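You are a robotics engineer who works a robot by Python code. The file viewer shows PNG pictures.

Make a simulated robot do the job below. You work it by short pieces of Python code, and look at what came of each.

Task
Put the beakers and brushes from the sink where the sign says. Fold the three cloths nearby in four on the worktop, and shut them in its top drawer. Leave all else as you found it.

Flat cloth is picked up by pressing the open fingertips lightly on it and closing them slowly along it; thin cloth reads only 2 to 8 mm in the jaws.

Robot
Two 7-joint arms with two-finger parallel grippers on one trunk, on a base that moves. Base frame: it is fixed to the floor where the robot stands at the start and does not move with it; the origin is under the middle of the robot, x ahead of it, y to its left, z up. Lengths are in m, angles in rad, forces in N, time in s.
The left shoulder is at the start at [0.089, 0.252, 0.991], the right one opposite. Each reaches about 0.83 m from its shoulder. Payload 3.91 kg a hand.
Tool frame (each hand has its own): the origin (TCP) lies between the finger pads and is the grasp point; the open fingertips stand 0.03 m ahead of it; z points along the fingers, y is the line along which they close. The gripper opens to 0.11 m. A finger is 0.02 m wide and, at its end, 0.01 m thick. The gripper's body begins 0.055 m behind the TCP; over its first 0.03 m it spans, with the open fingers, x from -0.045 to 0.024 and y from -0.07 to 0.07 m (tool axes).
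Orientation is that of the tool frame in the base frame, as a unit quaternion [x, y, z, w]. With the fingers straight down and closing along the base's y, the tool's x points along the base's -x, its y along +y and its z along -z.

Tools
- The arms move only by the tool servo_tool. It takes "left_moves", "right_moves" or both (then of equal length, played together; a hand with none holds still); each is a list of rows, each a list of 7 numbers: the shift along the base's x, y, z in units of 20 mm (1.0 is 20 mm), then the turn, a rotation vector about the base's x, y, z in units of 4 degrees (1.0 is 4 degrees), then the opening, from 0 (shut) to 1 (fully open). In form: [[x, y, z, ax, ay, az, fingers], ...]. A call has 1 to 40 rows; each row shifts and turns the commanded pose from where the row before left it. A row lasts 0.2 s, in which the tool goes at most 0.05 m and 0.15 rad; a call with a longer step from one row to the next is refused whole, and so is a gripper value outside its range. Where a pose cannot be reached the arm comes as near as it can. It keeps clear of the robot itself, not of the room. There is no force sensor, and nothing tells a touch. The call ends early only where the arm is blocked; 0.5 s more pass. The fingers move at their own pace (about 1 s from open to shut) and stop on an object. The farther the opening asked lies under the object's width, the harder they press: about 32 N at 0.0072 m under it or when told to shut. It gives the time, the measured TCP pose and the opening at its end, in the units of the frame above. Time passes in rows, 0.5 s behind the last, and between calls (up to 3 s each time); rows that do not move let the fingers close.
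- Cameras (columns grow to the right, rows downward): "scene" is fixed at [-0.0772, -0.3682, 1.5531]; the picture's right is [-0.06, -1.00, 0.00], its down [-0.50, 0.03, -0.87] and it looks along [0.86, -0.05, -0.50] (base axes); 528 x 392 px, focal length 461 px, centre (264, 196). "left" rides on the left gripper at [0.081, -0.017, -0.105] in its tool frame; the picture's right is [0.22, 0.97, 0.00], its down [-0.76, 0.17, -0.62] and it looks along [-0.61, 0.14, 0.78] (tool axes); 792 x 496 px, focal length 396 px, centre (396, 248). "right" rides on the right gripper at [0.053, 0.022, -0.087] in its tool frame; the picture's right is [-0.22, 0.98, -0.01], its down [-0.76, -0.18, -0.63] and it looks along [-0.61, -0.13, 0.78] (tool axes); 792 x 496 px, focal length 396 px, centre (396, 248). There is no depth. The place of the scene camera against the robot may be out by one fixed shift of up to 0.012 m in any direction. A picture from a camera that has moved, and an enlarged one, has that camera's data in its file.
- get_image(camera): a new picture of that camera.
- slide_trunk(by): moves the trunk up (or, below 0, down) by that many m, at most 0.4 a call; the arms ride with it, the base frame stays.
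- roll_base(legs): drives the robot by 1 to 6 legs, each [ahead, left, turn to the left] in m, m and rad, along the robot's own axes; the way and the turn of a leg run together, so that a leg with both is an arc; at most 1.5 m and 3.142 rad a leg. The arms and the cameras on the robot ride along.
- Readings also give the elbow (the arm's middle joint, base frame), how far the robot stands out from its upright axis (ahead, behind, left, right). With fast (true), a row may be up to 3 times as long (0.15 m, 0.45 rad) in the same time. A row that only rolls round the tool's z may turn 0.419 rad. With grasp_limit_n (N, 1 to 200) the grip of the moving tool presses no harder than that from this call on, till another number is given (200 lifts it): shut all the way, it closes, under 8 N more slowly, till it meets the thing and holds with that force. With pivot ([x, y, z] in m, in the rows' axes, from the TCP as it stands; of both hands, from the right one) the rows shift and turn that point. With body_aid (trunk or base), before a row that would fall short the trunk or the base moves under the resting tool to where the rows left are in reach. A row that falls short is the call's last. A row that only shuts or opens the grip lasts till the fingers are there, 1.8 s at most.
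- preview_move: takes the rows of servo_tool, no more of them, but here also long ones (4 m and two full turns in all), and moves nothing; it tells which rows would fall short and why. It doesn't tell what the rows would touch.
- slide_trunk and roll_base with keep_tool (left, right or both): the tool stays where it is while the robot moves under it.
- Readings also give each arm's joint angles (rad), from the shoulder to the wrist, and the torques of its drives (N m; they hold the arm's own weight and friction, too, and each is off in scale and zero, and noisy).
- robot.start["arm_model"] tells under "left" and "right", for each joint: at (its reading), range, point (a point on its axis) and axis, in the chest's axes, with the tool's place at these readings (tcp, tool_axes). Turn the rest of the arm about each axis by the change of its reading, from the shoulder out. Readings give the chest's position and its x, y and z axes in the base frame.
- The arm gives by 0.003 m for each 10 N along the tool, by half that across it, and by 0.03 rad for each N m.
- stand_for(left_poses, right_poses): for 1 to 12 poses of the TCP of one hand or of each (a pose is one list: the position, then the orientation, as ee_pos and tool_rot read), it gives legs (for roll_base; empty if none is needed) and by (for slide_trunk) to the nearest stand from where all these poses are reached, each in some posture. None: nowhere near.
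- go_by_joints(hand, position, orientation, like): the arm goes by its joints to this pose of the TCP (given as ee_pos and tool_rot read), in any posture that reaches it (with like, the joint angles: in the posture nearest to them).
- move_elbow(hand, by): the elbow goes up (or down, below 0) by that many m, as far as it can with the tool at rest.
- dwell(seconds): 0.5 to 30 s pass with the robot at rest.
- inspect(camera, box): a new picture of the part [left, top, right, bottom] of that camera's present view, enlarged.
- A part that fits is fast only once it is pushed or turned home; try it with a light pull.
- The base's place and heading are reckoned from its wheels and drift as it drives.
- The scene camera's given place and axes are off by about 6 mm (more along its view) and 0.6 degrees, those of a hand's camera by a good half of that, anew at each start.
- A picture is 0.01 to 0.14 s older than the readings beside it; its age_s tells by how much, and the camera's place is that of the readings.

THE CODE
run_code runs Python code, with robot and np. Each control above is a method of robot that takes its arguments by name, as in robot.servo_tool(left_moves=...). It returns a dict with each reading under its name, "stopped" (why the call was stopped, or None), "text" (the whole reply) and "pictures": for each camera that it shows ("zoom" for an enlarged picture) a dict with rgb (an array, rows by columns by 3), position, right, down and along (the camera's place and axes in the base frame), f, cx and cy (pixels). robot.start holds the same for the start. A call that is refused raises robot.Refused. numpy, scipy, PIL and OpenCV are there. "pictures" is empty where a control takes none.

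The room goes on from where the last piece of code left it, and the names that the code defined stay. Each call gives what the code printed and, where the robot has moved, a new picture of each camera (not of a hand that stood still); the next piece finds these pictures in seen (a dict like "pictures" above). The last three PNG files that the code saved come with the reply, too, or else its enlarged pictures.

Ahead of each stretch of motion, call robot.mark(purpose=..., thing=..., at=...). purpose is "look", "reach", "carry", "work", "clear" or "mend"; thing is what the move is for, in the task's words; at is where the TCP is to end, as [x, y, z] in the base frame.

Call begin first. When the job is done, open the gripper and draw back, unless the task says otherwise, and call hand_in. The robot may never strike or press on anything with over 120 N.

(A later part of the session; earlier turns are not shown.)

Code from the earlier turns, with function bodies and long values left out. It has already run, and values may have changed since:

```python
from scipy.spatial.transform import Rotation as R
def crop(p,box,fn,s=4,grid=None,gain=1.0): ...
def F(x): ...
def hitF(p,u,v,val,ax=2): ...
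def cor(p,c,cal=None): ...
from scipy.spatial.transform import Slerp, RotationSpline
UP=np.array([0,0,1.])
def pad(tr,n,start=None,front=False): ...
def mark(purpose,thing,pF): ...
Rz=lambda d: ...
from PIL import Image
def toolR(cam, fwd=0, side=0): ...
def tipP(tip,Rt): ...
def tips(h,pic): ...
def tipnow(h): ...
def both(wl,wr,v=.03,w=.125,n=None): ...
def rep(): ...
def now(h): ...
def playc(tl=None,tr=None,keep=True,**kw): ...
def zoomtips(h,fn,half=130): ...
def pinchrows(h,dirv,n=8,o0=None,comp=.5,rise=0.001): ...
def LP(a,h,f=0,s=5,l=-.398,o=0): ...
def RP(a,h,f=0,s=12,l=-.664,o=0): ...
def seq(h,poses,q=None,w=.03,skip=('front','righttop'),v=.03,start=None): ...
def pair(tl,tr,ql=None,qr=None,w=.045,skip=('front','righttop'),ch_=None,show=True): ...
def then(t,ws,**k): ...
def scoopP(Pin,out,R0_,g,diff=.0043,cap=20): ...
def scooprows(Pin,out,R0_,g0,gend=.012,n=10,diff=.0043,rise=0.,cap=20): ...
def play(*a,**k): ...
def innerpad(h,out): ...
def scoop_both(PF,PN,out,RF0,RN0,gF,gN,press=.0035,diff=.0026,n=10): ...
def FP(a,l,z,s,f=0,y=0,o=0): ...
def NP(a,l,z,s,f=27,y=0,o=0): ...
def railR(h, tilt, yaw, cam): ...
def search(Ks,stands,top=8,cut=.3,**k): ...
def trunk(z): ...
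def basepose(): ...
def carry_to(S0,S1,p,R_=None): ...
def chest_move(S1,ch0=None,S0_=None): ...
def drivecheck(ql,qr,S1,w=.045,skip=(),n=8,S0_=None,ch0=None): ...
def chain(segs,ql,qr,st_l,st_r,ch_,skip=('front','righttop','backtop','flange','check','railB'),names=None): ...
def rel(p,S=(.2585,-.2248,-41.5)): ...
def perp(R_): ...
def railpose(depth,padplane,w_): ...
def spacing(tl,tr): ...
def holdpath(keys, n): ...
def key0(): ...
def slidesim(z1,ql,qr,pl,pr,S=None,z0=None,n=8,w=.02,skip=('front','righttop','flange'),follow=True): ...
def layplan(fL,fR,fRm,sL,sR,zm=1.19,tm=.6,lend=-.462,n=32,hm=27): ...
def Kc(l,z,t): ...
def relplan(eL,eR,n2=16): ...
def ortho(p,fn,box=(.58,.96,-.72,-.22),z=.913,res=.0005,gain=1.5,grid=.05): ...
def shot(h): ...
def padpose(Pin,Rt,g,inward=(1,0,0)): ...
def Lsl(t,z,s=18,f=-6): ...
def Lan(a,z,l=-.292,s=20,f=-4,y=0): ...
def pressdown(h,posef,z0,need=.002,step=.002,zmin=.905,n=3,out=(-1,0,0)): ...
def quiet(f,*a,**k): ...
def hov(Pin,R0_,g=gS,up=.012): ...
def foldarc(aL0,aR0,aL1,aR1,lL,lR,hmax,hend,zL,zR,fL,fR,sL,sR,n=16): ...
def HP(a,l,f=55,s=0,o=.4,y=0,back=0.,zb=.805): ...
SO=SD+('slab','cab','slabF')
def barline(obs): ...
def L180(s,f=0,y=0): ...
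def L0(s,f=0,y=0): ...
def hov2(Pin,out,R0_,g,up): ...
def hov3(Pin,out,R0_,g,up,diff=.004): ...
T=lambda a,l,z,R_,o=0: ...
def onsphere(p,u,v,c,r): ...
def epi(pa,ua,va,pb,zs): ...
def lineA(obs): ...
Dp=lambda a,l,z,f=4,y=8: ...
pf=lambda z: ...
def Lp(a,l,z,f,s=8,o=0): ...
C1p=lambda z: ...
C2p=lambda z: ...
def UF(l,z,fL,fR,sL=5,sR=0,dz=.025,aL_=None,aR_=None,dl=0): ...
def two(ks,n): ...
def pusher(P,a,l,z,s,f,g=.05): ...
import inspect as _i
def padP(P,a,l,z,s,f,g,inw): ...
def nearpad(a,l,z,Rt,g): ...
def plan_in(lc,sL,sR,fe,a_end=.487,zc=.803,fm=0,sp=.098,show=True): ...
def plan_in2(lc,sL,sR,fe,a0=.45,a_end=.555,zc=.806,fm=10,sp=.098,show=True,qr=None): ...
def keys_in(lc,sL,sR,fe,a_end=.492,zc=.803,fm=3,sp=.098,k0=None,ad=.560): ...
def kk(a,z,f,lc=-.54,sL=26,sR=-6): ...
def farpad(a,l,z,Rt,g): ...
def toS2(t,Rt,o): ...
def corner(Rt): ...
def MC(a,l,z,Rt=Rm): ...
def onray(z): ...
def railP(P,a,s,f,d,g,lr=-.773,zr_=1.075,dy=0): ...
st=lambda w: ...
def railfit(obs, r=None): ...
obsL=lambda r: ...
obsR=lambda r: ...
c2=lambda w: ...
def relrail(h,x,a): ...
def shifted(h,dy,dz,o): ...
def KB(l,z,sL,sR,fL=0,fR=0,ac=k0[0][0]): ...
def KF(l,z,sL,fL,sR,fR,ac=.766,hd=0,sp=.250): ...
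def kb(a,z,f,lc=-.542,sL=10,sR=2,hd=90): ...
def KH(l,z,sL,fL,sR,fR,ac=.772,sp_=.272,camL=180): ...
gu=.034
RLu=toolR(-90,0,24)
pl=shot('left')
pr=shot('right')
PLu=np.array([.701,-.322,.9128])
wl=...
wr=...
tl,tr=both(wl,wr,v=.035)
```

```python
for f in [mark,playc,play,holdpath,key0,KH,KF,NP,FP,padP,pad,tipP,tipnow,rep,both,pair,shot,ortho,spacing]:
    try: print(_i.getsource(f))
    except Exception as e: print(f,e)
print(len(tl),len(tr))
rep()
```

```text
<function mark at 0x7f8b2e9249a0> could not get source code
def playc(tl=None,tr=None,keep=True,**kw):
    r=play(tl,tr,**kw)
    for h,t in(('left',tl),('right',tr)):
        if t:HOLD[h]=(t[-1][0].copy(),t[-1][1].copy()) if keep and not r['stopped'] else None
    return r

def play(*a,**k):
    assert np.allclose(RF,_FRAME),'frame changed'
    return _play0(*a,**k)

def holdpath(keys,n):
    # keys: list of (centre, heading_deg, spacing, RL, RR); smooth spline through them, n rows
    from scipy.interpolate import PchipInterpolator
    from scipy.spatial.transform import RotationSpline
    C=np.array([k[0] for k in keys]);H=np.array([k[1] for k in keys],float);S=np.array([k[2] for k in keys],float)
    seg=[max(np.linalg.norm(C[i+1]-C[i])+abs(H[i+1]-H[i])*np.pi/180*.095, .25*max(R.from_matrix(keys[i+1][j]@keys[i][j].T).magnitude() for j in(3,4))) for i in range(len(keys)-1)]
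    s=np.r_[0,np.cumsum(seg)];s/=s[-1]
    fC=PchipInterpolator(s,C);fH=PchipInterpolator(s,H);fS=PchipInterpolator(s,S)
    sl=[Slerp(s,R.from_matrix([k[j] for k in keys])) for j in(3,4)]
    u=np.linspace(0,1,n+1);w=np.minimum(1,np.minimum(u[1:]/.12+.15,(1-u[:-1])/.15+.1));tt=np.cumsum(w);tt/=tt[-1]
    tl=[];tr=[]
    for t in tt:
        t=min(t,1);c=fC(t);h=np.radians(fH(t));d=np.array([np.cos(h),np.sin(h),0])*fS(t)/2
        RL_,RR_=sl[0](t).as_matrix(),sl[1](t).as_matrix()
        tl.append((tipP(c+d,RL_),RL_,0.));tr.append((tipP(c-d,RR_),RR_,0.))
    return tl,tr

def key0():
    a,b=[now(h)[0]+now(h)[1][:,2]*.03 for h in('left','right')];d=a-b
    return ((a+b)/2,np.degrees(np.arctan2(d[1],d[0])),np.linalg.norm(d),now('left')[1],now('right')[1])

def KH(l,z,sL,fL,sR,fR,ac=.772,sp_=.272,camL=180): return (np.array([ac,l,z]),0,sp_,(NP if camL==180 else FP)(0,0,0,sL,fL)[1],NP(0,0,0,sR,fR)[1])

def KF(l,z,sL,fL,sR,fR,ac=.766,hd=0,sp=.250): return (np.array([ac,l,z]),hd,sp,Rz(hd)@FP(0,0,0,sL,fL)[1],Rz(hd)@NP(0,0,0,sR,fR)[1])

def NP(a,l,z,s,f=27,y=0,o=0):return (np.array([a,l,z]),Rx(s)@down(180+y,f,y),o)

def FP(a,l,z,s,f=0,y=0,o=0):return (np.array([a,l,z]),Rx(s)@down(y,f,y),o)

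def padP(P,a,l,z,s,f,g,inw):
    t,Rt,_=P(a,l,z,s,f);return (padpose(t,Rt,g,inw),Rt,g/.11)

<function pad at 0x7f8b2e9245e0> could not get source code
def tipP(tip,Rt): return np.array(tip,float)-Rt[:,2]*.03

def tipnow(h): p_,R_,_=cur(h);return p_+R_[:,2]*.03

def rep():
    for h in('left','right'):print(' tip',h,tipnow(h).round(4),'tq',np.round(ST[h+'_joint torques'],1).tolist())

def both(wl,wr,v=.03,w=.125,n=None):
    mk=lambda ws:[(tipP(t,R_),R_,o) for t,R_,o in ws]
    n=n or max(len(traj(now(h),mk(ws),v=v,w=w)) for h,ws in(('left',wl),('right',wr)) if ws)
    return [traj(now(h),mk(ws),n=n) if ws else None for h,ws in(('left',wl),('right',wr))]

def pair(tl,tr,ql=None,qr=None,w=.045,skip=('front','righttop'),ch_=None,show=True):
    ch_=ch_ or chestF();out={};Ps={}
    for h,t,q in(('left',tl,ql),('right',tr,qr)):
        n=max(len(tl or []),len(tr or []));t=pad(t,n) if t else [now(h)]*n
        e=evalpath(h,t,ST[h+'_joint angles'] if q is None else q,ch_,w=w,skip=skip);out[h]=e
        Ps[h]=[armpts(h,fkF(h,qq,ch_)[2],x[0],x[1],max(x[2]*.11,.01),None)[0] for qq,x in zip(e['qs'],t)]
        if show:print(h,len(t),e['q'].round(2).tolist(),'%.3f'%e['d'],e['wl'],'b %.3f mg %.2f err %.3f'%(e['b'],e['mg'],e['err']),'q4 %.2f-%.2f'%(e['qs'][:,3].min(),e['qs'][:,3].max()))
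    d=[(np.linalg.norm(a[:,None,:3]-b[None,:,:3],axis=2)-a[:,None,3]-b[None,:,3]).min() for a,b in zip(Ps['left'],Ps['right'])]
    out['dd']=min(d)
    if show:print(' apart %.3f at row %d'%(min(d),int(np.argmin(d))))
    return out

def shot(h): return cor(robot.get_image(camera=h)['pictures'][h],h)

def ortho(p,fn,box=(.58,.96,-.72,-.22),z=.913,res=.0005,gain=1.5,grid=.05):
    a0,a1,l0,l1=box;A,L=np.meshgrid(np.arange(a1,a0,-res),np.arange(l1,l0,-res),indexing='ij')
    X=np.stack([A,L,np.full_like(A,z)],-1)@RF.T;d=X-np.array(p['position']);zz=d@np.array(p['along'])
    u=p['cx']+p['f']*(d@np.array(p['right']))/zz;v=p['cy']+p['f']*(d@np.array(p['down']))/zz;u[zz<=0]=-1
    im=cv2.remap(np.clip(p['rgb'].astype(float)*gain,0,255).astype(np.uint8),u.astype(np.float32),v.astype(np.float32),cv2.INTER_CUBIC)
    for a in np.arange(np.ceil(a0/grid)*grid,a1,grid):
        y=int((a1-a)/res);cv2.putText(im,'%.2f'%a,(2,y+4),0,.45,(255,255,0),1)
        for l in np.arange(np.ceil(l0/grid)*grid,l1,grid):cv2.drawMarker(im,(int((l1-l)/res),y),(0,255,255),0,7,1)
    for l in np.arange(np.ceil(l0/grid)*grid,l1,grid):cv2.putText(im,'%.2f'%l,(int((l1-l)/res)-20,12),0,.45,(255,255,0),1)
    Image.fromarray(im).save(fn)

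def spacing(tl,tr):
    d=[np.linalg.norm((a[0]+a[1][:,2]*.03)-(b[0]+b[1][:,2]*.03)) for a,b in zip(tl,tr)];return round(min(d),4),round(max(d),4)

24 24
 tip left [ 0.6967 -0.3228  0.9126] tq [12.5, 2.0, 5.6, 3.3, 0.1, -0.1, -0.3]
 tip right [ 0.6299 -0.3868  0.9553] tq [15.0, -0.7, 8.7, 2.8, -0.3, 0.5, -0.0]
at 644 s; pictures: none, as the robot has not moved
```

```python
print(spacing(tl,tr))
o=pair(tl,tr,skip=SO)
mark('carry','blue cloth',tl[-1][0])
r=playc(tl,tr)
print(r['stopped'],r['text'][:600])
rep()
```

```text
(np.float64(0.108), np.float64(0.261))
left 24 [1.92, 0.83, -1.01, 1.51, -1.55, 1.28, -1.67] 0.080 ('tap1', 'fore', 8) b 0.163 mg 0.41 err 0.000 q4 1.51-2.11
right 24 [2.12, 0.29, -1.1, 1.62, 1.92, -1.36, 1.08] 0.065 ('railR', 'elbow', 0) b 0.117 mg 0.44 err 0.000 q4 1.62-2.08
 apart 0.066 at row 0
t 649.3 stopped None
left F [ 0.8869 -0.302   1.4019] z [ 0.25 -0.79 -0.56] y [ 0.    0.58 -0.82] open 0.0019 q [1.92, 0.82, -1.0, 1.5, -1.55, 1.3, -1.68] elb [0.76 0.07 1.31]
right F [ 0.6205 -0.3402  1.4077] z [ 0.47  0.48 -0.74] y [-0.    0.84  0.55] open 0.0026 q [2.13, 0.3, -1.1, 1.62, 1.93, -1.36, 1.07] elb [ 0.36 -0.63  1.38]
base F [ 0.2818 -0.1855] -34.3 chest [ 0.2757 -0.1806  1.2536] tilt 10.0 out [0.59, 0.28, 0.56, 0.4] [-0.503, 0.011]
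 miss left [-0.3 -0.8  0.3] 0.37
 miss right [ 0.6 -0.8  0.5] 0.18
None t: 649.3
left_ee_pos: [0.9307, -0.1078, 1.4019]
left_tool_rot: [-0.151, 0.869, -0.442, 0.162]
left_opening: 0.0019
left_joint angles: [1.915, 0.82, -0.997, 1.503, -1.553, 1.295, -1.679]
left_joint torques: [16.89, -0.98, 6.45, 0.52, -0.11, -1.36, -0.34]
left_elbow: [0.7269, 0.228, 1.3082]
right_ee_pos: [0.6784, -0.2014, 1.4077]
right_tool_rot: [-0.031, 0.932, 0.3, 0.202]
right_opening: 0.0026
right_joint angles: [2.126, 0.295, -1.103, 1.621, 1.927, -1.358, 1.072]
right_joint torques: [15.04, 0.69, 7.94, -0.82, -0.03, 0.67, 0.04]
right_elbow: [0.48, -0.537, 1.384]
left joints allow a turn about
 tip left [ 0.8945 -0.3258  1.3852] tq [16.9, -1.0, 6.4, 0.5, -0.1, -1.4, -0.3]
 tip right [ 0.6346 -0.3257  1.3855] tq [15.0, 0.7, 7.9, -0.8, -0.0, 0.7, 0.0]
at 649 s; pictures: scene, right, left
```

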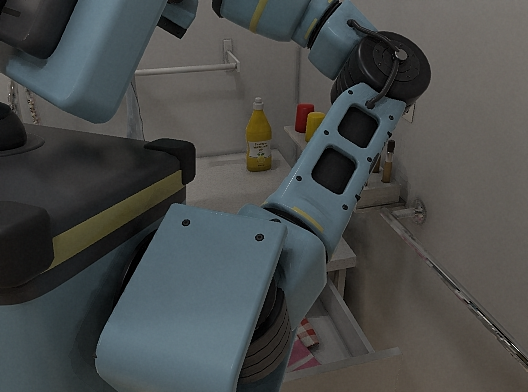

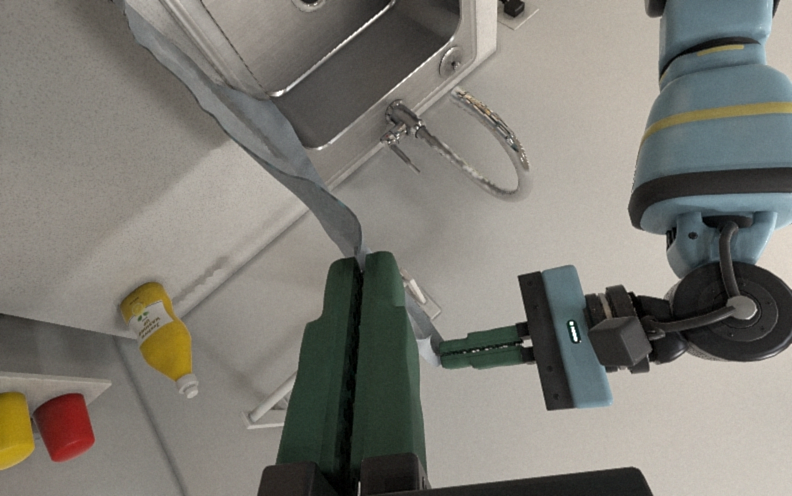

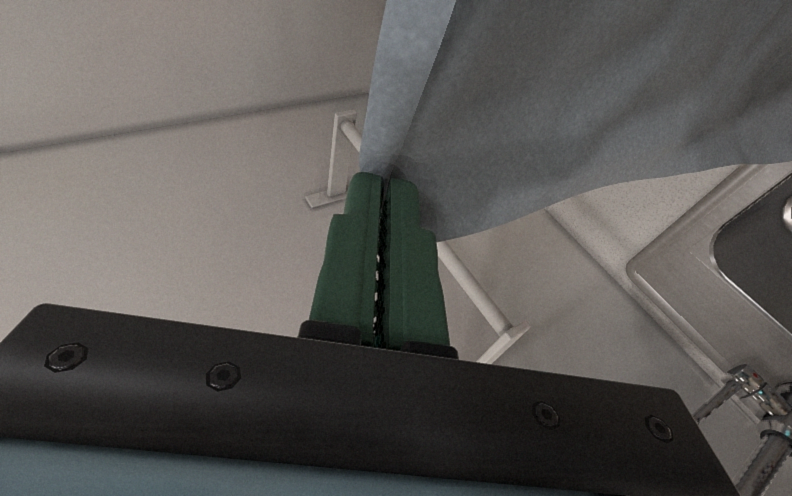

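```python
pr=shot('right');pl=shot('left');ps=shot('scene')
Image.fromarray(np.clip(pr['rgb'][0:300,60:460].astype(float)*1.3,0,255).astype(np.uint8)).resize((1200,900),Image.BICUBIC).save('a.png')
z=robot.inspect(camera='scene',box=[90,40,210,160])['pictures']['zoom']
Image.fromarray(np.clip(z['rgb'].astype(float)*1.6,0,255).astype(np.uint8)).save('b.png')
```

```text
at 652 s; pictures: a.png, b.png
```

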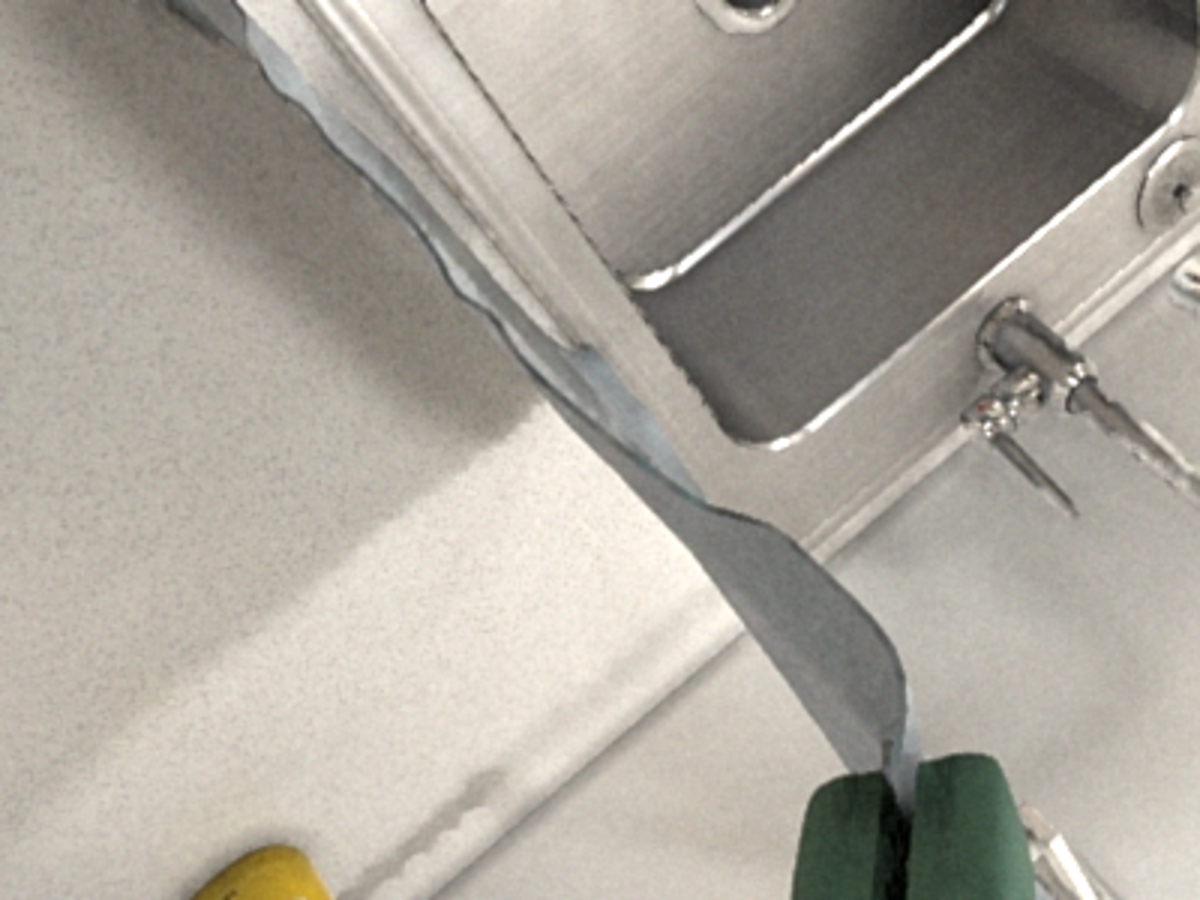

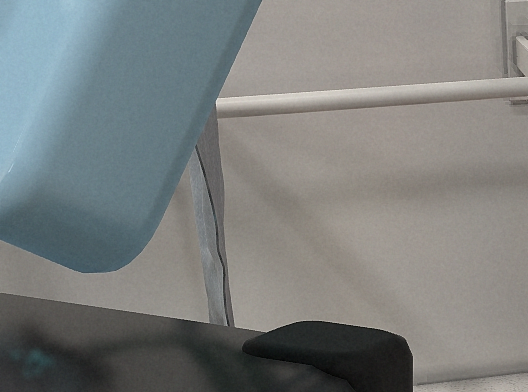

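```python
rep()
for (u,v) in [(60+590/3,348/3),(60+245/3,25/3),(60+220/3,40/3),(60+170/3,5/3),(60+705/3,500/3)]:
    print(u,v,hitF(pr,u,v,.912))
ortho(pr,'a.png',box=(.56,1.02,-.6,-.15),res=.0006,gain=1.2)
```

```text
tip left [ 0.8945 -0.3258  1.3852] tq [16.9, -1.0, 6.4, 0.5, -0.1, -1.4, -0.3]
 tip right [ 0.6346 -0.3257  1.3855] tq [15.0, 0.7, 7.9, -0.8, -0.0, 0.7, 0.0]
256.66666666666663 116.0 [ 0.9354 -0.29    0.912 ]
141.66666666666669 8.333333333333334 [ 0.7346 -0.3187  0.912 ]
133.33333333333331 13.333333333333334 [ 0.7339 -0.3292  0.912 ]
116.66666666666666 1.6666666666666667 [ 0.717  -0.3344  0.912 ]
295.0 166.66666666666666 [ 1.0751 -0.2907  0.912 ]
at 652 s; pictures: a.png
```

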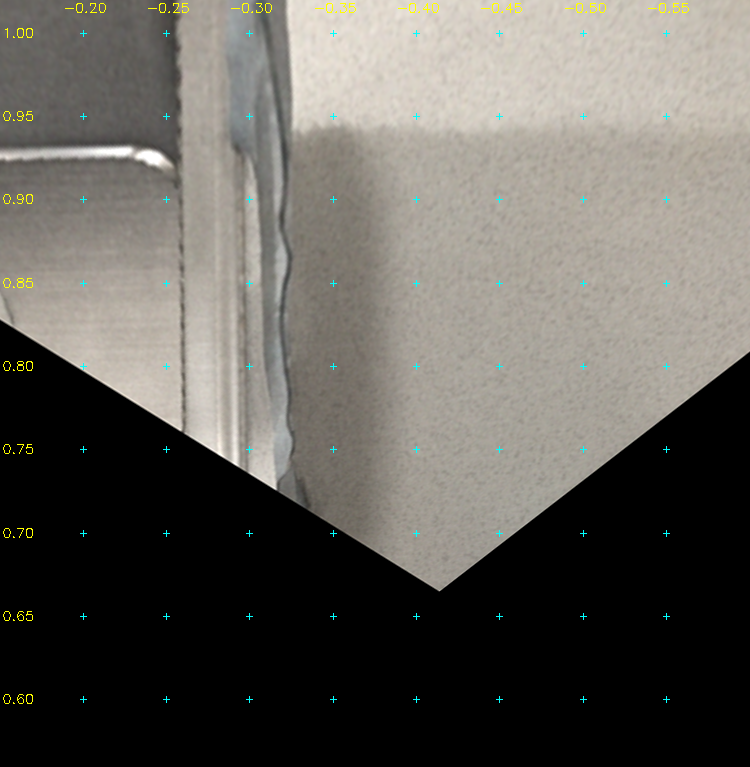

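```python
ac=.768;s_=.262
for l3,sL3,fL3,sR3,fR3 in[(-.585,36,28,15,22),(-.585,36,28,5,22),(-.595,40,28,10,24)]:
    keys=[key0(),KH(-.385,1.362,50,18,-22,27,ac,s_),KH(-.48,1.275,43,23,-5,24,ac,s_+.003),KH(l3,1.16,sL3,fL3,sR3,fR3,ac,s_+.004)]
    tl,tr=holdpath(keys,18)
    print(spacing(tl,tr));o=pair(tl,tr,skip=SO)
```

```text
(np.float64(0.2612), np.float64(0.266))
left 18 [1.79, 0.05, -1.4, 0.81, -2.07, 1.06, -1.55] 0.137 ('tap1', 'elbow', 8) b 0.136 mg 0.45 err 0.000 q4 0.81-1.49
right 18 [1.97, 0.6, -1.53, 1.84, 1.36, -1.52, 0.59] 0.060 ('wallR', 'elbow', 17) b 0.119 mg 0.45 err 0.000 q4 1.60-1.84
 apart 0.095 at row 17
(np.float64(0.2612), np.float64(0.266))
left 18 [1.79, 0.05, -1.4, 0.81, -2.07, 1.06, -1.55] 0.137 ('tap1', 'elbow', 8) b 0.136 mg 0.45 err 0.000 q4 0.81-1.49
right 18 [1.92, 0.64, -1.46, 1.78, 1.48, -1.47, 0.53] 0.052 ('wallR', 'elbow', 17) b 0.119 mg 0.45 err 0.000 q4 1.60-1.78
 apart 0.096 at row 17
(np.float64(0.2612), np.float64(0.266))
left 18 [1.77, 0.06, -1.38, 0.82, -2.09, 1.0, -1.51] 0.131 ('peg_yellow', 'hand', 17) b 0.138 mg 0.46 err 0.000 q4 0.82-1.49
right 18 [1.93, 0.66, -1.48, 1.82, 1.4, -1.46, 0.54] 0.051 ('wallR', 'elbow', 17) b 0.120 mg 0.45 err 0.000 q4 1.60-1.82
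 apart 0.099 at row 17
at 652 s; pictures: none, as the robot has not moved
```

```python
keys=[key0(),KH(-.385,1.362,50,18,-22,27,ac,s_),KH(-.48,1.275,43,23,-5,24,ac,s_+.003),KH(-.585,1.16,36,28,15,22,ac,s_+.004)]
tl,tr=holdpath(keys,18)
mark('work','blue cloth',tl[-1][0])
r=playc(tl,tr)
rep()
pr=shot('right');pl=shot('left')
ortho(pr,'a.png',box=(.56,1.02,-.7,-.2),res=.0006,gain=1.2)
ortho(pl,'b.png',box=(.56,1.02,-.7,-.2),res=.0006,gain=1.5)
```

```text
t 656.4 stopped None
left F [ 0.884  -0.5707  1.1814] z [ 0.46 -0.52 -0.72] y [ 0.    0.81 -0.59] open 0.0019 q [1.79, 0.05, -1.39, 0.81, -2.06, 1.06, -1.56] elb [ 0.7  -0.18  1.27]
right F [ 0.6249 -0.579   1.1874] z [ 0.38 -0.24 -0.89] y [-0.    0.97 -0.26] open 0.0024 q [1.96, 0.6, -1.53, 1.83, 1.36, -1.51, 0.58] elb [ 0.29 -0.69  1.32]
base F [ 0.2818 -0.1855] -34.3 chest [ 0.2753 -0.1804  1.254 ] tilt 9.8 out [0.74, 0.28, 0.31, 0.48] [-0.503, 0.011]
 miss left [-3.  -1.3 -0. ] 0.69
 miss right [ 1.2 -1.2  0.5] 0.48
 tip left [ 0.8977 -0.5864  1.1599] tq [23.9, 4.3, 5.1, -0.8, -1.2, -0.9, -0.3]
 tip right [ 0.6364 -0.5861  1.1606] tq [15.4, -0.1, 8.0, -0.0, 0.2, -0.8, -0.1]
at 657 s; pictures: scene, right, left, a.png, b.png
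```

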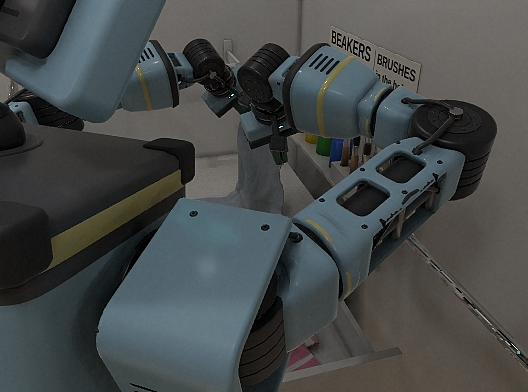

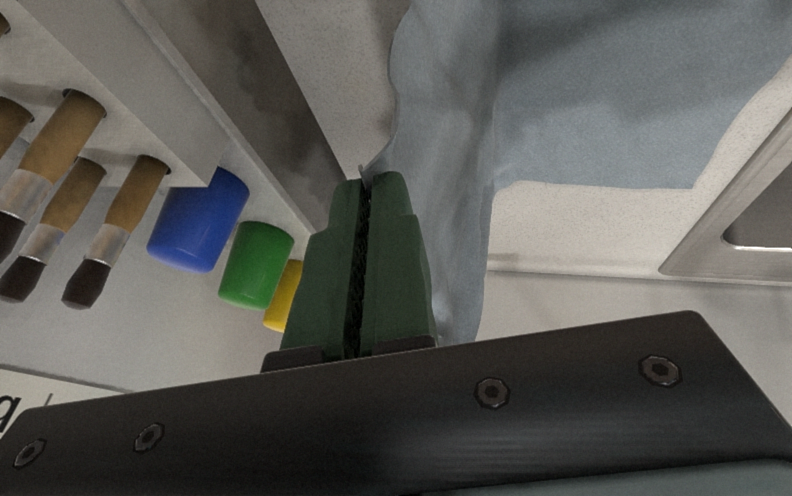

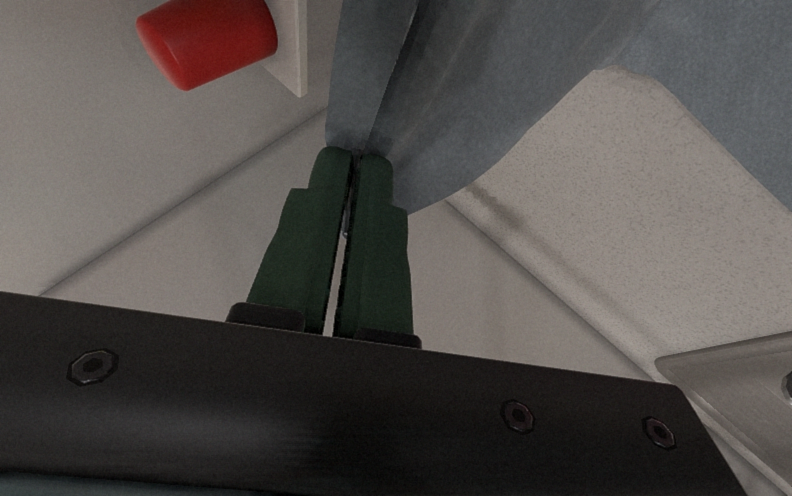

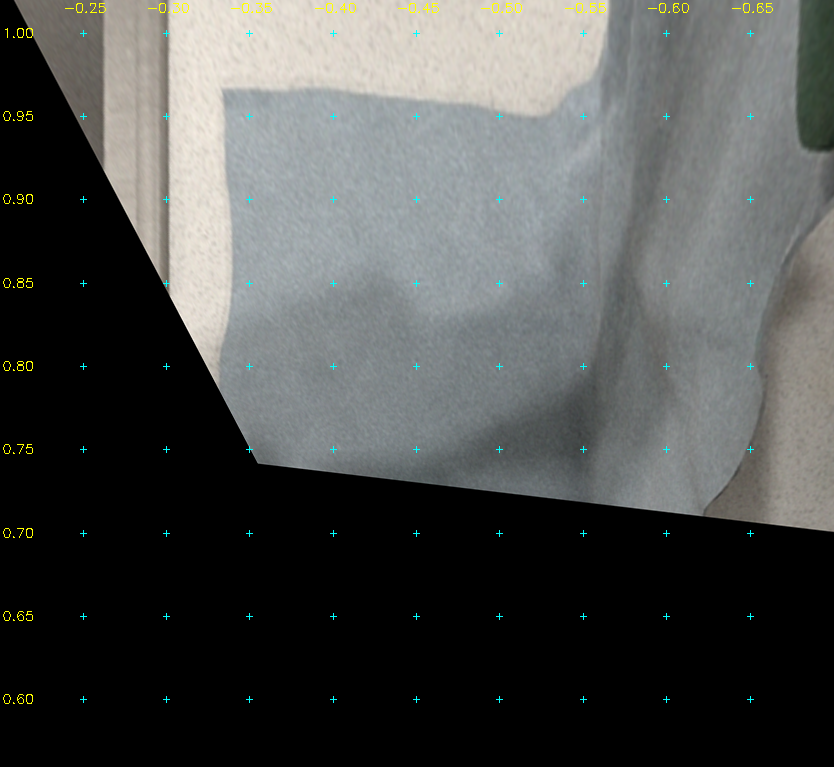

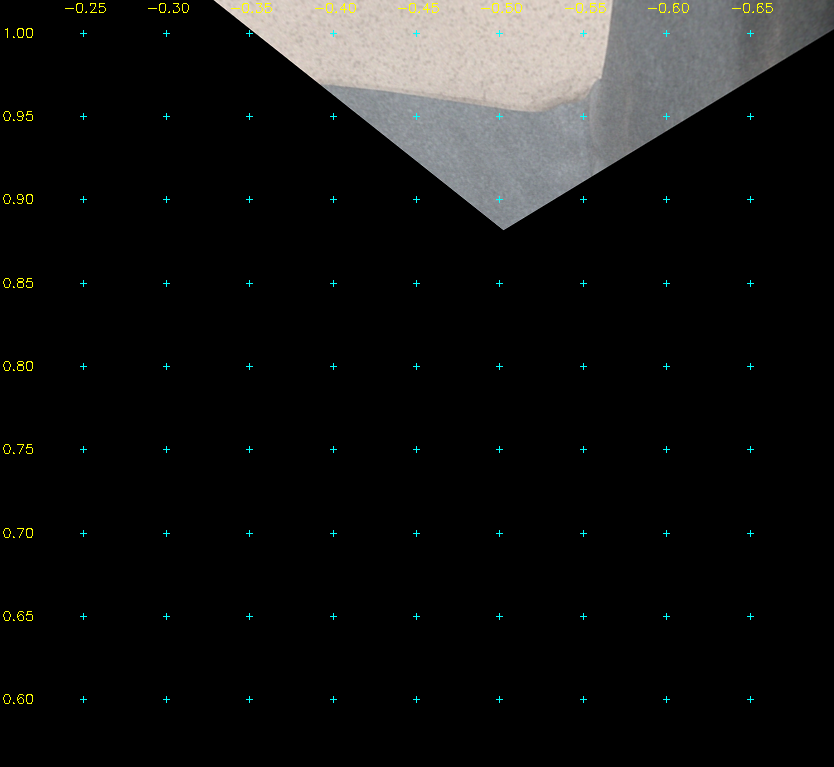

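```python
z=cor(robot.inspect(camera='scene',box=[180,100,320,230])['pictures']['zoom'],'scene')
Image.fromarray(np.clip(z['rgb'].astype(float)*1.8,0,255).astype(np.uint8)).save('a.png')
ortho(z,'b.png',box=(.56,1.02,-.7,-.2),res=.0006,gain=2)
```

```text
at 657 s; pictures: a.png, b.png
```

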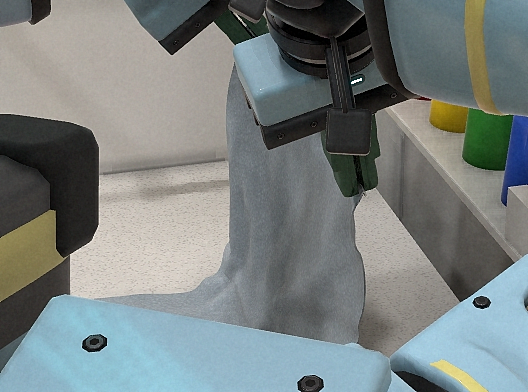

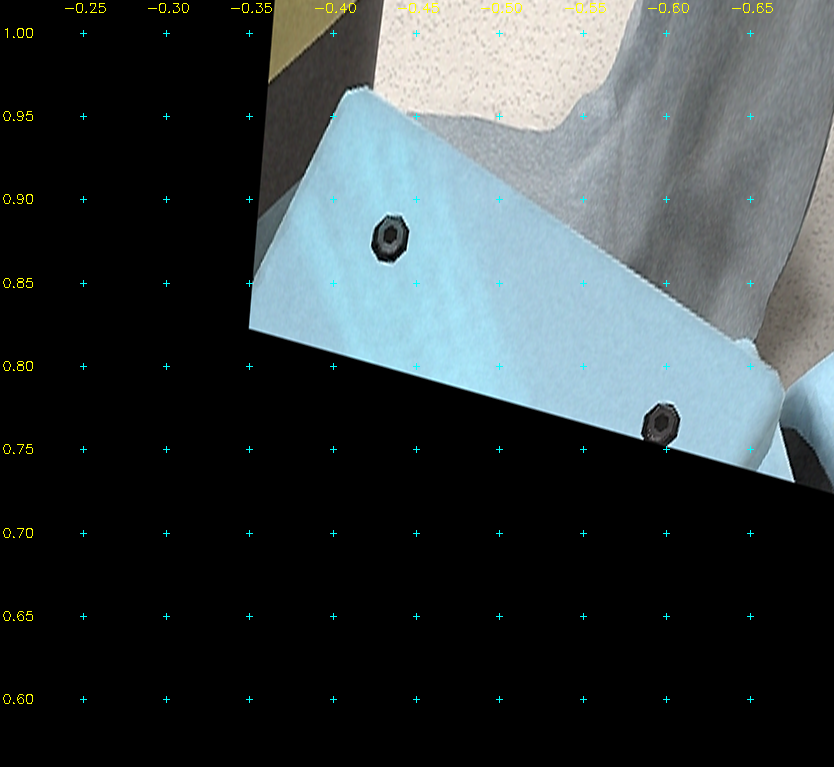

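```python
print('camL',F(np.array(pl['position'])).round(3),'camR',F(np.array(pr['position'])).round(3))
for uv in[(355,150),(410,213),(450,196),(480,178),(520,142),(560,100),(592,72),(345,235)]:
    print(uv,[hitF(pl,*uv,l,1) for l in(-.60,-.586,-.57)])
for uv in[(476,340),(485,300),(488,250),(493,200),(393,50),(398,120),(385,155),(362,170)]:
    print('R',uv,[hitF(pr,*uv,l,1) for l in(-.60,-.586,-.57)])
crop(pl,(250,60,530,300),'a.png',s=4,gain=2,grid=20)
crop(pr,(300,100,540,360),'b.png',s=4,gain=1.5,grid=20)
```

```text
camL [ 0.784 -0.543  1.221] camR [ 0.525 -0.542  1.236]
(355, 150) [array([ 0.912 , -0.6   ,  1.1422]), array([ 0.8806, -0.586 ,  1.1614]), array([ 0.8448, -0.57  ,  1.1834])]
(410, 213) [array([ 1.0903, -0.6   ,  1.0449]), array([ 1.0152, -0.586 ,  1.088 ]), array([ 0.9294, -0.57  ,  1.1372])]
(450, 196) [array([ 1.1965, -0.6   ,  0.9272]), array([ 1.0954, -0.586 ,  0.9991]), array([ 0.9798, -0.57  ,  1.0813])]
(480, 178) [array([ 1.297 , -0.6   ,  0.7902]), array([ 1.1713, -0.586 ,  0.8958]), array([ 1.0275, -0.57  ,  1.0163])]
(520, 142) [array([ 1.3559, -0.6   ,  0.6094]), array([ 1.2157, -0.586 ,  0.7592]), array([ 1.0555, -0.57  ,  0.9305])]
(560, 100) [array([ 1.3432, -0.6   ,  0.4592]), array([ 1.2061, -0.586 ,  0.6459]), array([ 1.0495, -0.57  ,  0.8592])]
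(592, 72) [array([ 1.4287, -0.6   ,  0.184 ]), array([ 1.2706, -0.586 ,  0.4382]), array([ 1.09  , -0.57  ,  0.7286])]
(345, 235) [array([ 0.9969, -0.6   ,  1.1386]), array([ 0.9447, -0.586 ,  1.1587]), array([ 0.8851, -0.57  ,  1.1817])]
R (476, 340) [array([ 1.5443, -0.6   ,  0.9652]), array([ 1.2993, -0.586 ,  1.0303]), array([ 1.0193, -0.57  ,  1.1048])]
R (485, 300) [array([ 1.9191, -0.6   ,  0.7154]), array([ 1.584 , -0.586 ,  0.8406]), array([ 1.201 , -0.57  ,  0.9837])]
R (488, 250) [array([ 1.8876, -0.6   ,  0.5262]), array([ 1.5601, -0.586 ,  0.6969]), array([ 1.1858, -0.57  ,  0.892 ])]
R (493, 200) [array([ 2.0545, -0.6   ,  0.183 ]), array([ 1.6869, -0.586 ,  0.4362]), array([ 1.2667, -0.57  ,  0.7256])]
R (393, 50) [array([ 0.6489, -0.6   ,  1.0612]), array([ 0.6192, -0.586 ,  1.1033]), array([ 0.5852, -0.57  ,  1.1513])]
R (398, 120) [array([ 0.6763, -0.6   ,  1.0811]), array([ 0.64  , -0.586 ,  1.1184]), array([ 0.5985, -0.57  ,  1.161 ])]
R (385, 155) [array([ 0.6691, -0.6   ,  1.1115]), array([ 0.6345, -0.586 ,  1.1415]), array([ 0.595 , -0.57  ,  1.1757])]
R (362, 170) [array([ 0.648 , -0.6   ,  1.1376]), array([ 0.6185, -0.586 ,  1.1613]), array([ 0.5848, -0.57  ,  1.1884])]
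at 657 s; pictures: a.png, b.png
```

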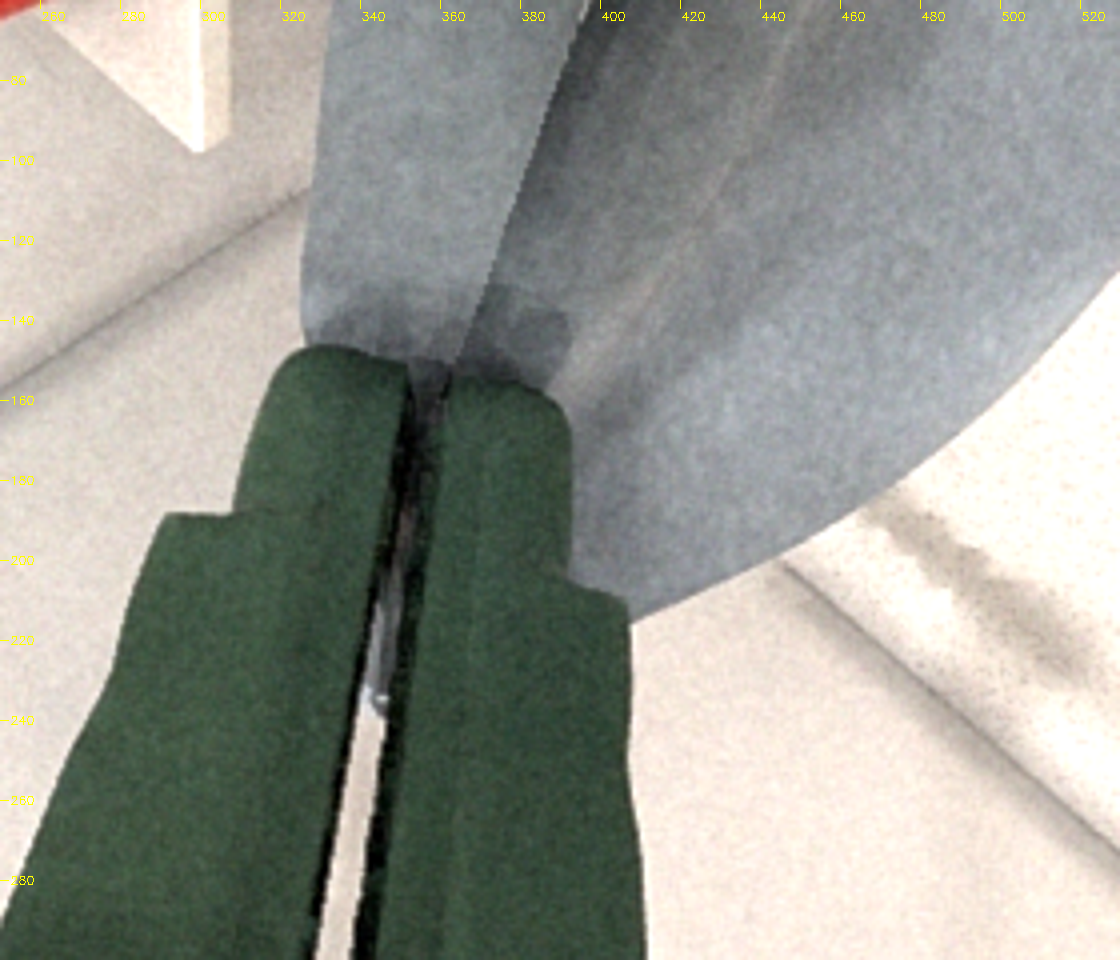

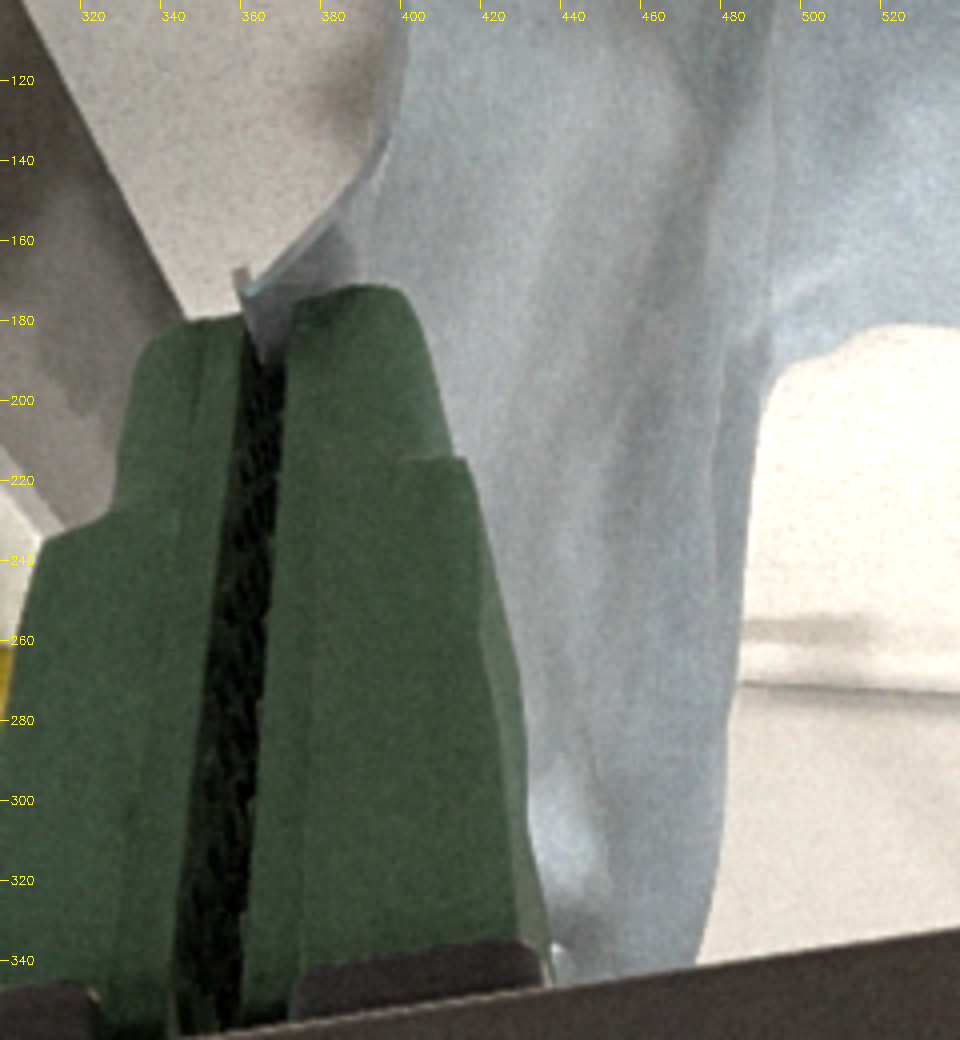

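```python
s2=.265
keys=[key0(),KH(-.478,1.062,35,23,21,24,.785,s2),KH(-.372,.962,32,20,26,27,.800,s2)]
tl,tr=holdpath(keys,16)
print(spacing(tl,tr));o=pair(tl,tr,skip=SO)
k2=[keys[-1],KH(-.345,.925,30,20,26,27,.802,s2)]
a_,b_=holdpath(k2,4)
o2=pair(tl+a_,tr+b_,skip=SO)
```

```text
(np.float64(0.265), np.float64(0.2659))
left 16 [1.45, 0.7, -1.46, 1.45, -2.07, 0.87, -1.58] 0.063 ('tap1', 'fore', 15) b 0.141 mg 0.50 err 0.000 q4 0.87-1.45
right 16 [1.68, -0.02, -1.85, 1.79, 0.85, -1.58, 1.21] 0.063 ('wallR', 'elbow', 0) b 0.127 mg 0.38 err 0.000 q4 1.79-1.94
 apart 0.096 at row 0
left 20 [1.4, 0.74, -1.49, 1.45, -2.1, 0.83, -1.6] 0.059 ('tap1', 'fore', 19) b 0.141 mg 0.50 err 0.000 q4 0.87-1.45
right 20 [1.6, -0.11, -1.9, 1.7, 0.8, -1.56, 1.24] 0.063 ('wallR', 'elbow', 0) b 0.120 mg 0.29 err 0.000 q4 1.70-1.94
 apart 0.096 at row 0
at 657 s; pictures: none, as the robot has not moved
```

```python
mark('work','blue cloth',tl[-1][0])
r=playc(tl,tr)
rep()
pr=shot('right');pl=shot('left')
ortho(pr,'a.png',box=(.58,1.02,-.65,-.22),res=.0005,gain=1.4)
ortho(pl,'b.png',box=(.58,1.02,-.65,-.22),res=.0005,gain=1.6)
```

```text
t 660.6 stopped None
left F [ 0.92   -0.3582  0.9854] z [ 0.34 -0.5  -0.8 ] y [ 0.01  0.85 -0.53] open 0.0019 q [1.45, 0.7, -1.46, 1.45, -2.07, 0.87, -1.58] elb [0.76 0.03 1.18]
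right F [ 0.6555 -0.3634  0.9873] z [ 0.46 -0.39 -0.8 ] y [ 0.01  0.9  -0.44] open 0.0024 q [1.68, -0.01, -1.85, 1.79, 0.85, -1.58, 1.2] elb [ 0.44 -0.56  1.22]
base F [ 0.2818 -0.1854] -34.3 chest [ 0.2755 -0.1803  1.2538] tilt 9.9 out [0.65, 0.28, 0.51, 0.31] [-0.503, 0.011]
 miss left [-2.3 -1.1 -0.5] 0.53
 miss right [ 1.6 -3.1  1.3] 0.38
 tip left [ 0.9301 -0.3733  0.9615] tq [20.9, 3.6, 7.8, 0.1, -0.8, -0.8, -0.3]
 tip right [ 0.6692 -0.3752  0.9634] tq [13.3, -0.9, 7.7, 2.4, 0.3, -0.5, -0.0]
at 661 s; pictures: scene, right, left, a.png, b.png
```

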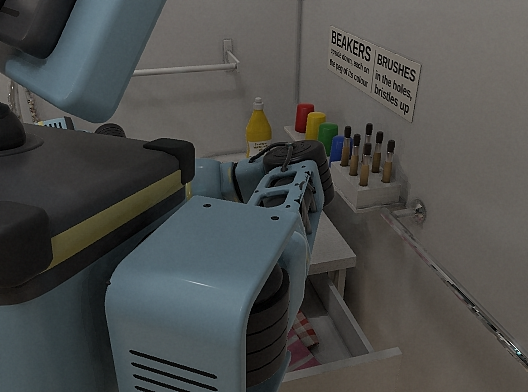

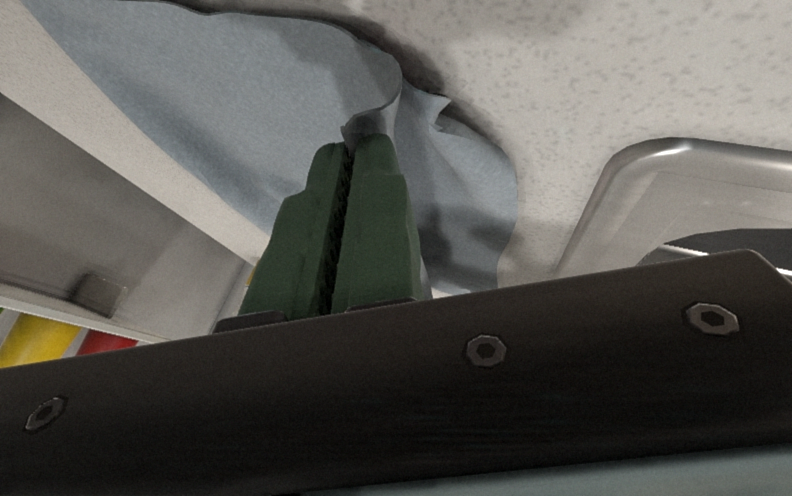

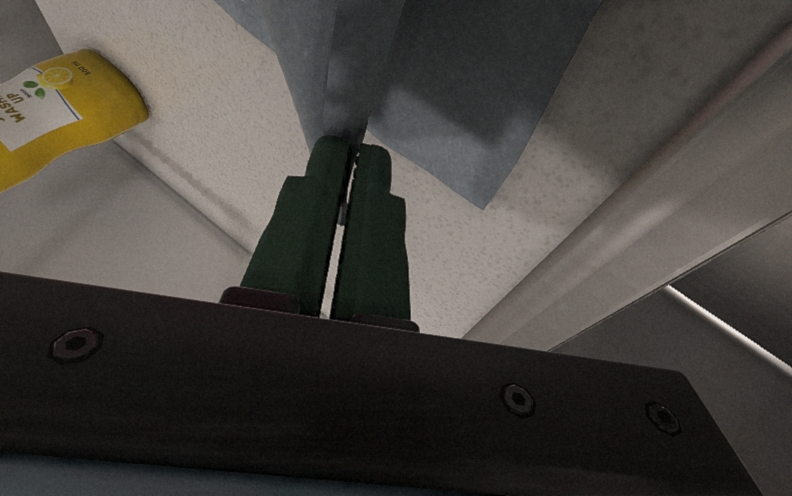

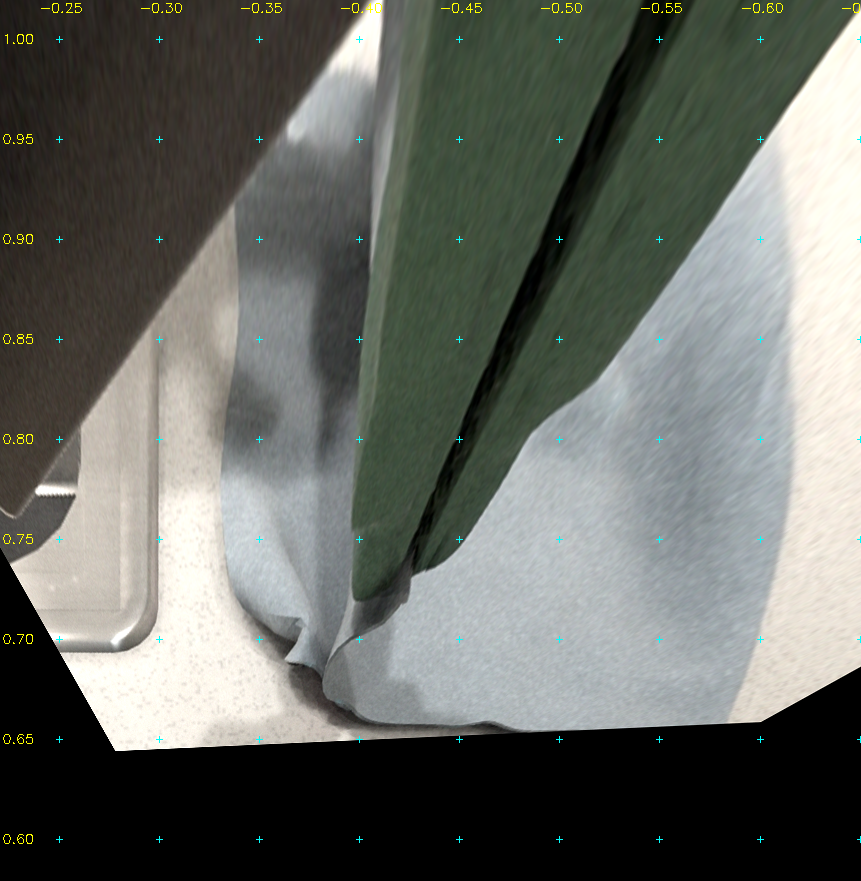

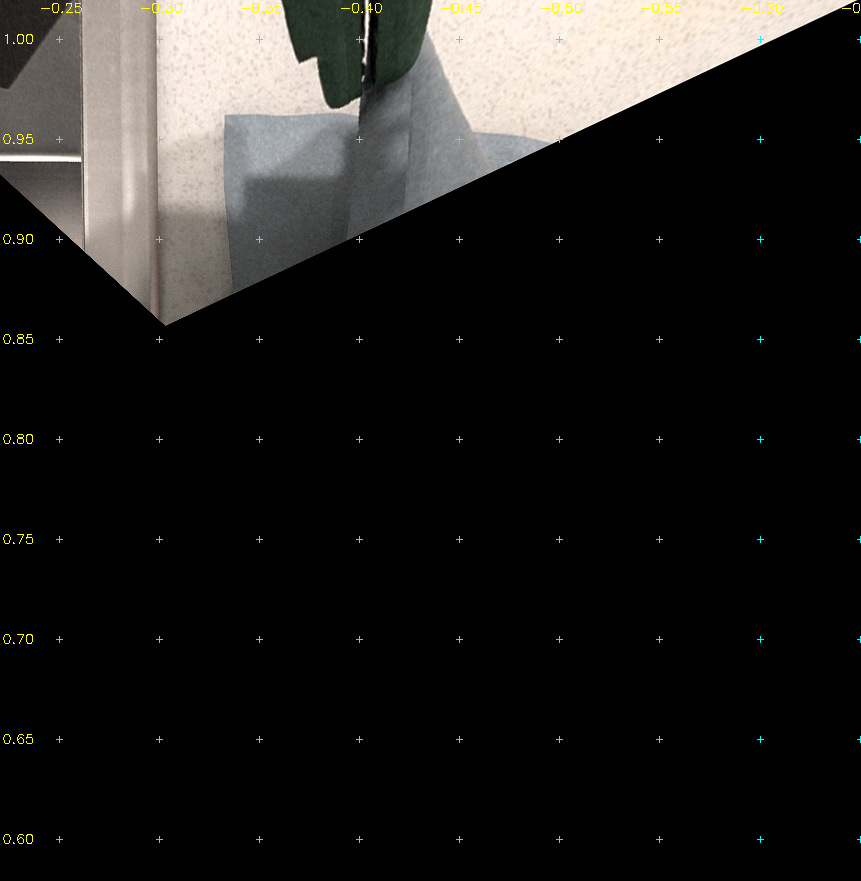

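```python
def hp2(keys,n):
    # keys: (tipL,RL,tipR,RR)
    from scipy.interpolate import PchipInterpolator
    P=np.array([np.r_[k[0],k[2]] for k in keys])
    seg=[max(np.linalg.norm(P[i+1,:3]-P[i,:3]),np.linalg.norm(P[i+1,3:]-P[i,3:]),.25*max(R.from_matrix(keys[i+1][j]@keys[i][j].T).magnitude() for j in(1,3))) for i in range(len(keys)-1)]
    s=np.r_[0,np.cumsum(seg)];s/=s[-1]
    fC=PchipInterpolator(s,(P[:,:3]+P[:,3:])/2);fD=PchipInterpolator(s,(P[:,:3]-P[:,3:])/2)
    sl=[Slerp(s,R.from_matrix([k[j] for k in keys])) for j in(1,3)]
    u=np.linspace(0,1,n+1);w=np.minimum(1,np.minimum(u[1:]/.12+.15,(1-u[:-1])/.15+.1));tt=np.cumsum(w);tt/=tt[-1]
    tl=[];tr=[]
    for t in tt:
        t=min(t,1);c=fC(t);d=fD(t);RL_,RR_=sl[0](t).as_matrix(),sl[1](t).as_matrix()
        tl.append((tipP(c+d,RL_),RL_,0.));tr.append((tipP(c-d,RR_),RR_,0.))
    return tl,tr
def k0():
    return (now('left')[0]+now('left')[1][:,2]*.03,now('left')[1],now('right')[0]+now('right')[1][:,2]*.03,now('right')[1])
def K2(l,z,sL,fL,sR,fR,ac=.768,sp_=.263,dz=.018,dl=0):
    return (np.array([ac+sp_/2,l-dl/2,z-dz/2]),NP(0,0,0,sL,fL)[1],np.array([ac-sp_/2,l+dl/2,z+dz/2]),NP(0,0,0,sR,fR)[1])
for sR,fR in[(-33,28),(-33,15),(-30,8),(-38,5)]:
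    keys=[k0(),K2(-.43,1.19,42,20,0,24,.782,dz=.01),K2(-.31,1.415,55,15,sR,fR,.770)]
    tl,tr=hp2(keys,20);print(sR,fR,spacing(tl,tr));o=pair(tl,tr,skip=SO)
```

```text
-33 28 (np.float64(0.2632), np.float64(0.2648))
left 20 [1.98, 0.84, -1.04, 1.45, -1.5, 1.31, -1.72] 0.065 ('tap1', 'fore', 0) b 0.209 mg 0.70 err 0.000 q4 1.45-1.47
right 20 [2.13, 0.18, -0.98, 1.49, 1.87, -1.49, 1.09] 0.102 ('wallR', 'elbow', 10) b 0.109 mg 0.42 err 0.000 q4 1.49-1.93
 apart 0.111 at row 5
-33 15 (np.float64(0.2632), np.float64(0.2648))
left 20 [1.98, 0.84, -1.04, 1.45, -1.5, 1.31, -1.72] 0.065 ('tap1', 'fore', 0) b 0.209 mg 0.70 err 0.000 q4 1.45-1.47
right 20 [2.16, 0.08, -0.99, 1.23, 2.04, -1.66, 0.93] 0.104 ('wallR', 'elbow', 9) b 0.114 mg 0.35 err 0.000 q4 1.23-1.93
 apart 0.111 at row 5
-30 8 (np.float64(0.2632), np.float64(0.2648))
left 20 [1.98, 0.84, -1.04, 1.45, -1.5, 1.31, -1.72] 0.065 ('tap1', 'fore', 0) b 0.209 mg 0.70 err 0.000 q4 1.45-1.47
right 20 [2.21, -0.01, -1.01, 1.05, 2.09, -1.79, 0.84] 0.105 ('wallR', 'elbow', 8) b 0.095 mg 0.21 err 0.000 q4 1.05-1.93
 apart 0.111 at row 5
-38 5 (np.float64(0.2632), np.float64(0.2648))
left 20 [1.98, 0.84, -1.04, 1.45, -1.5, 1.31, -1.72] 0.065 ('tap1', 'fore', 0) b 0.209 mg 0.70 err 0.000 q4 1.45-1.47
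right 20 [2.15, 0.01, -0.98, 1.04, 2.16, -1.76, 0.84] 0.105 ('wallR', 'elbow', 9) b 0.108 mg 0.25 err 0.000 q4 1.04-1.93
 apart 0.111 at row 5
at 661 s; pictures: none, as the robot has not moved
```

```python
keys=[k0(),K2(-.43,1.19,42,20,0,22,.782,dz=.01),K2(-.31,1.415,55,15,-32,10,.770)]
tl,tr=hp2(keys,20);o=pair(tl,tr,skip=SO)
assert o['left']['err']<.002 and o['right']['err']<.002
mark('mend','blue cloth',tl[-1][0])
r=playc(tl,tr)
rep()
pr=shot('right');ortho(pr,'a.png',box=(.56,1.02,-.55,-.15),res=.0006,gain=1.2)
```

```text
left 20 [1.98, 0.84, -1.04, 1.45, -1.5, 1.31, -1.72] 0.065 ('tap1', 'fore', 0) b 0.209 mg 0.70 err 0.000 q4 1.45-1.47
right 20 [2.18, 0.03, -1.0, 1.11, 2.08, -1.74, 0.88] 0.108 ('wallR', 'elbow', 9) b 0.105 mg 0.26 err 0.000 q4 1.11-1.91
 apart 0.109 at row 5
t 665.1 stopped None
left F [ 0.8941 -0.2866  1.4224] z [ 0.26 -0.79 -0.56] y [ 0.01  0.58 -0.82] open 0.0019 q [1.98, 0.83, -1.03, 1.45, -1.5, 1.31, -1.72] elb [0.75 0.08 1.32]
right F [ 0.634  -0.3268  1.4496] z [ 0.17  0.52 -0.84] y [0.   0.85 0.53] open 0.0024 q [2.18, 0.02, -0.99, 1.11, 2.07, -1.75, 0.88] elb [ 0.4  -0.55  1.41]
base F [ 0.2818 -0.1854] -34.3 chest [ 0.2752 -0.1801  1.2541] tilt 9.8 out [0.59, 0.28, 0.56, 0.32] [-0.503, 0.011]
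 miss left [ 0.4 -0.4 -0.2] 0.42
 miss right [ 0.7 -1.1  0.5] 0.22
 tip left [ 0.9018 -0.3104  1.4057] tq [16.9, -1.4, 5.7, 0.2, -0.2, -1.3, -0.3]
 tip right [ 0.6392 -0.3111  1.4245] tq [16.2, 2.7, 7.2, 0.3, 0.5, 0.3, -0.0]
at 665 s; pictures: scene, right, left, a.png
```

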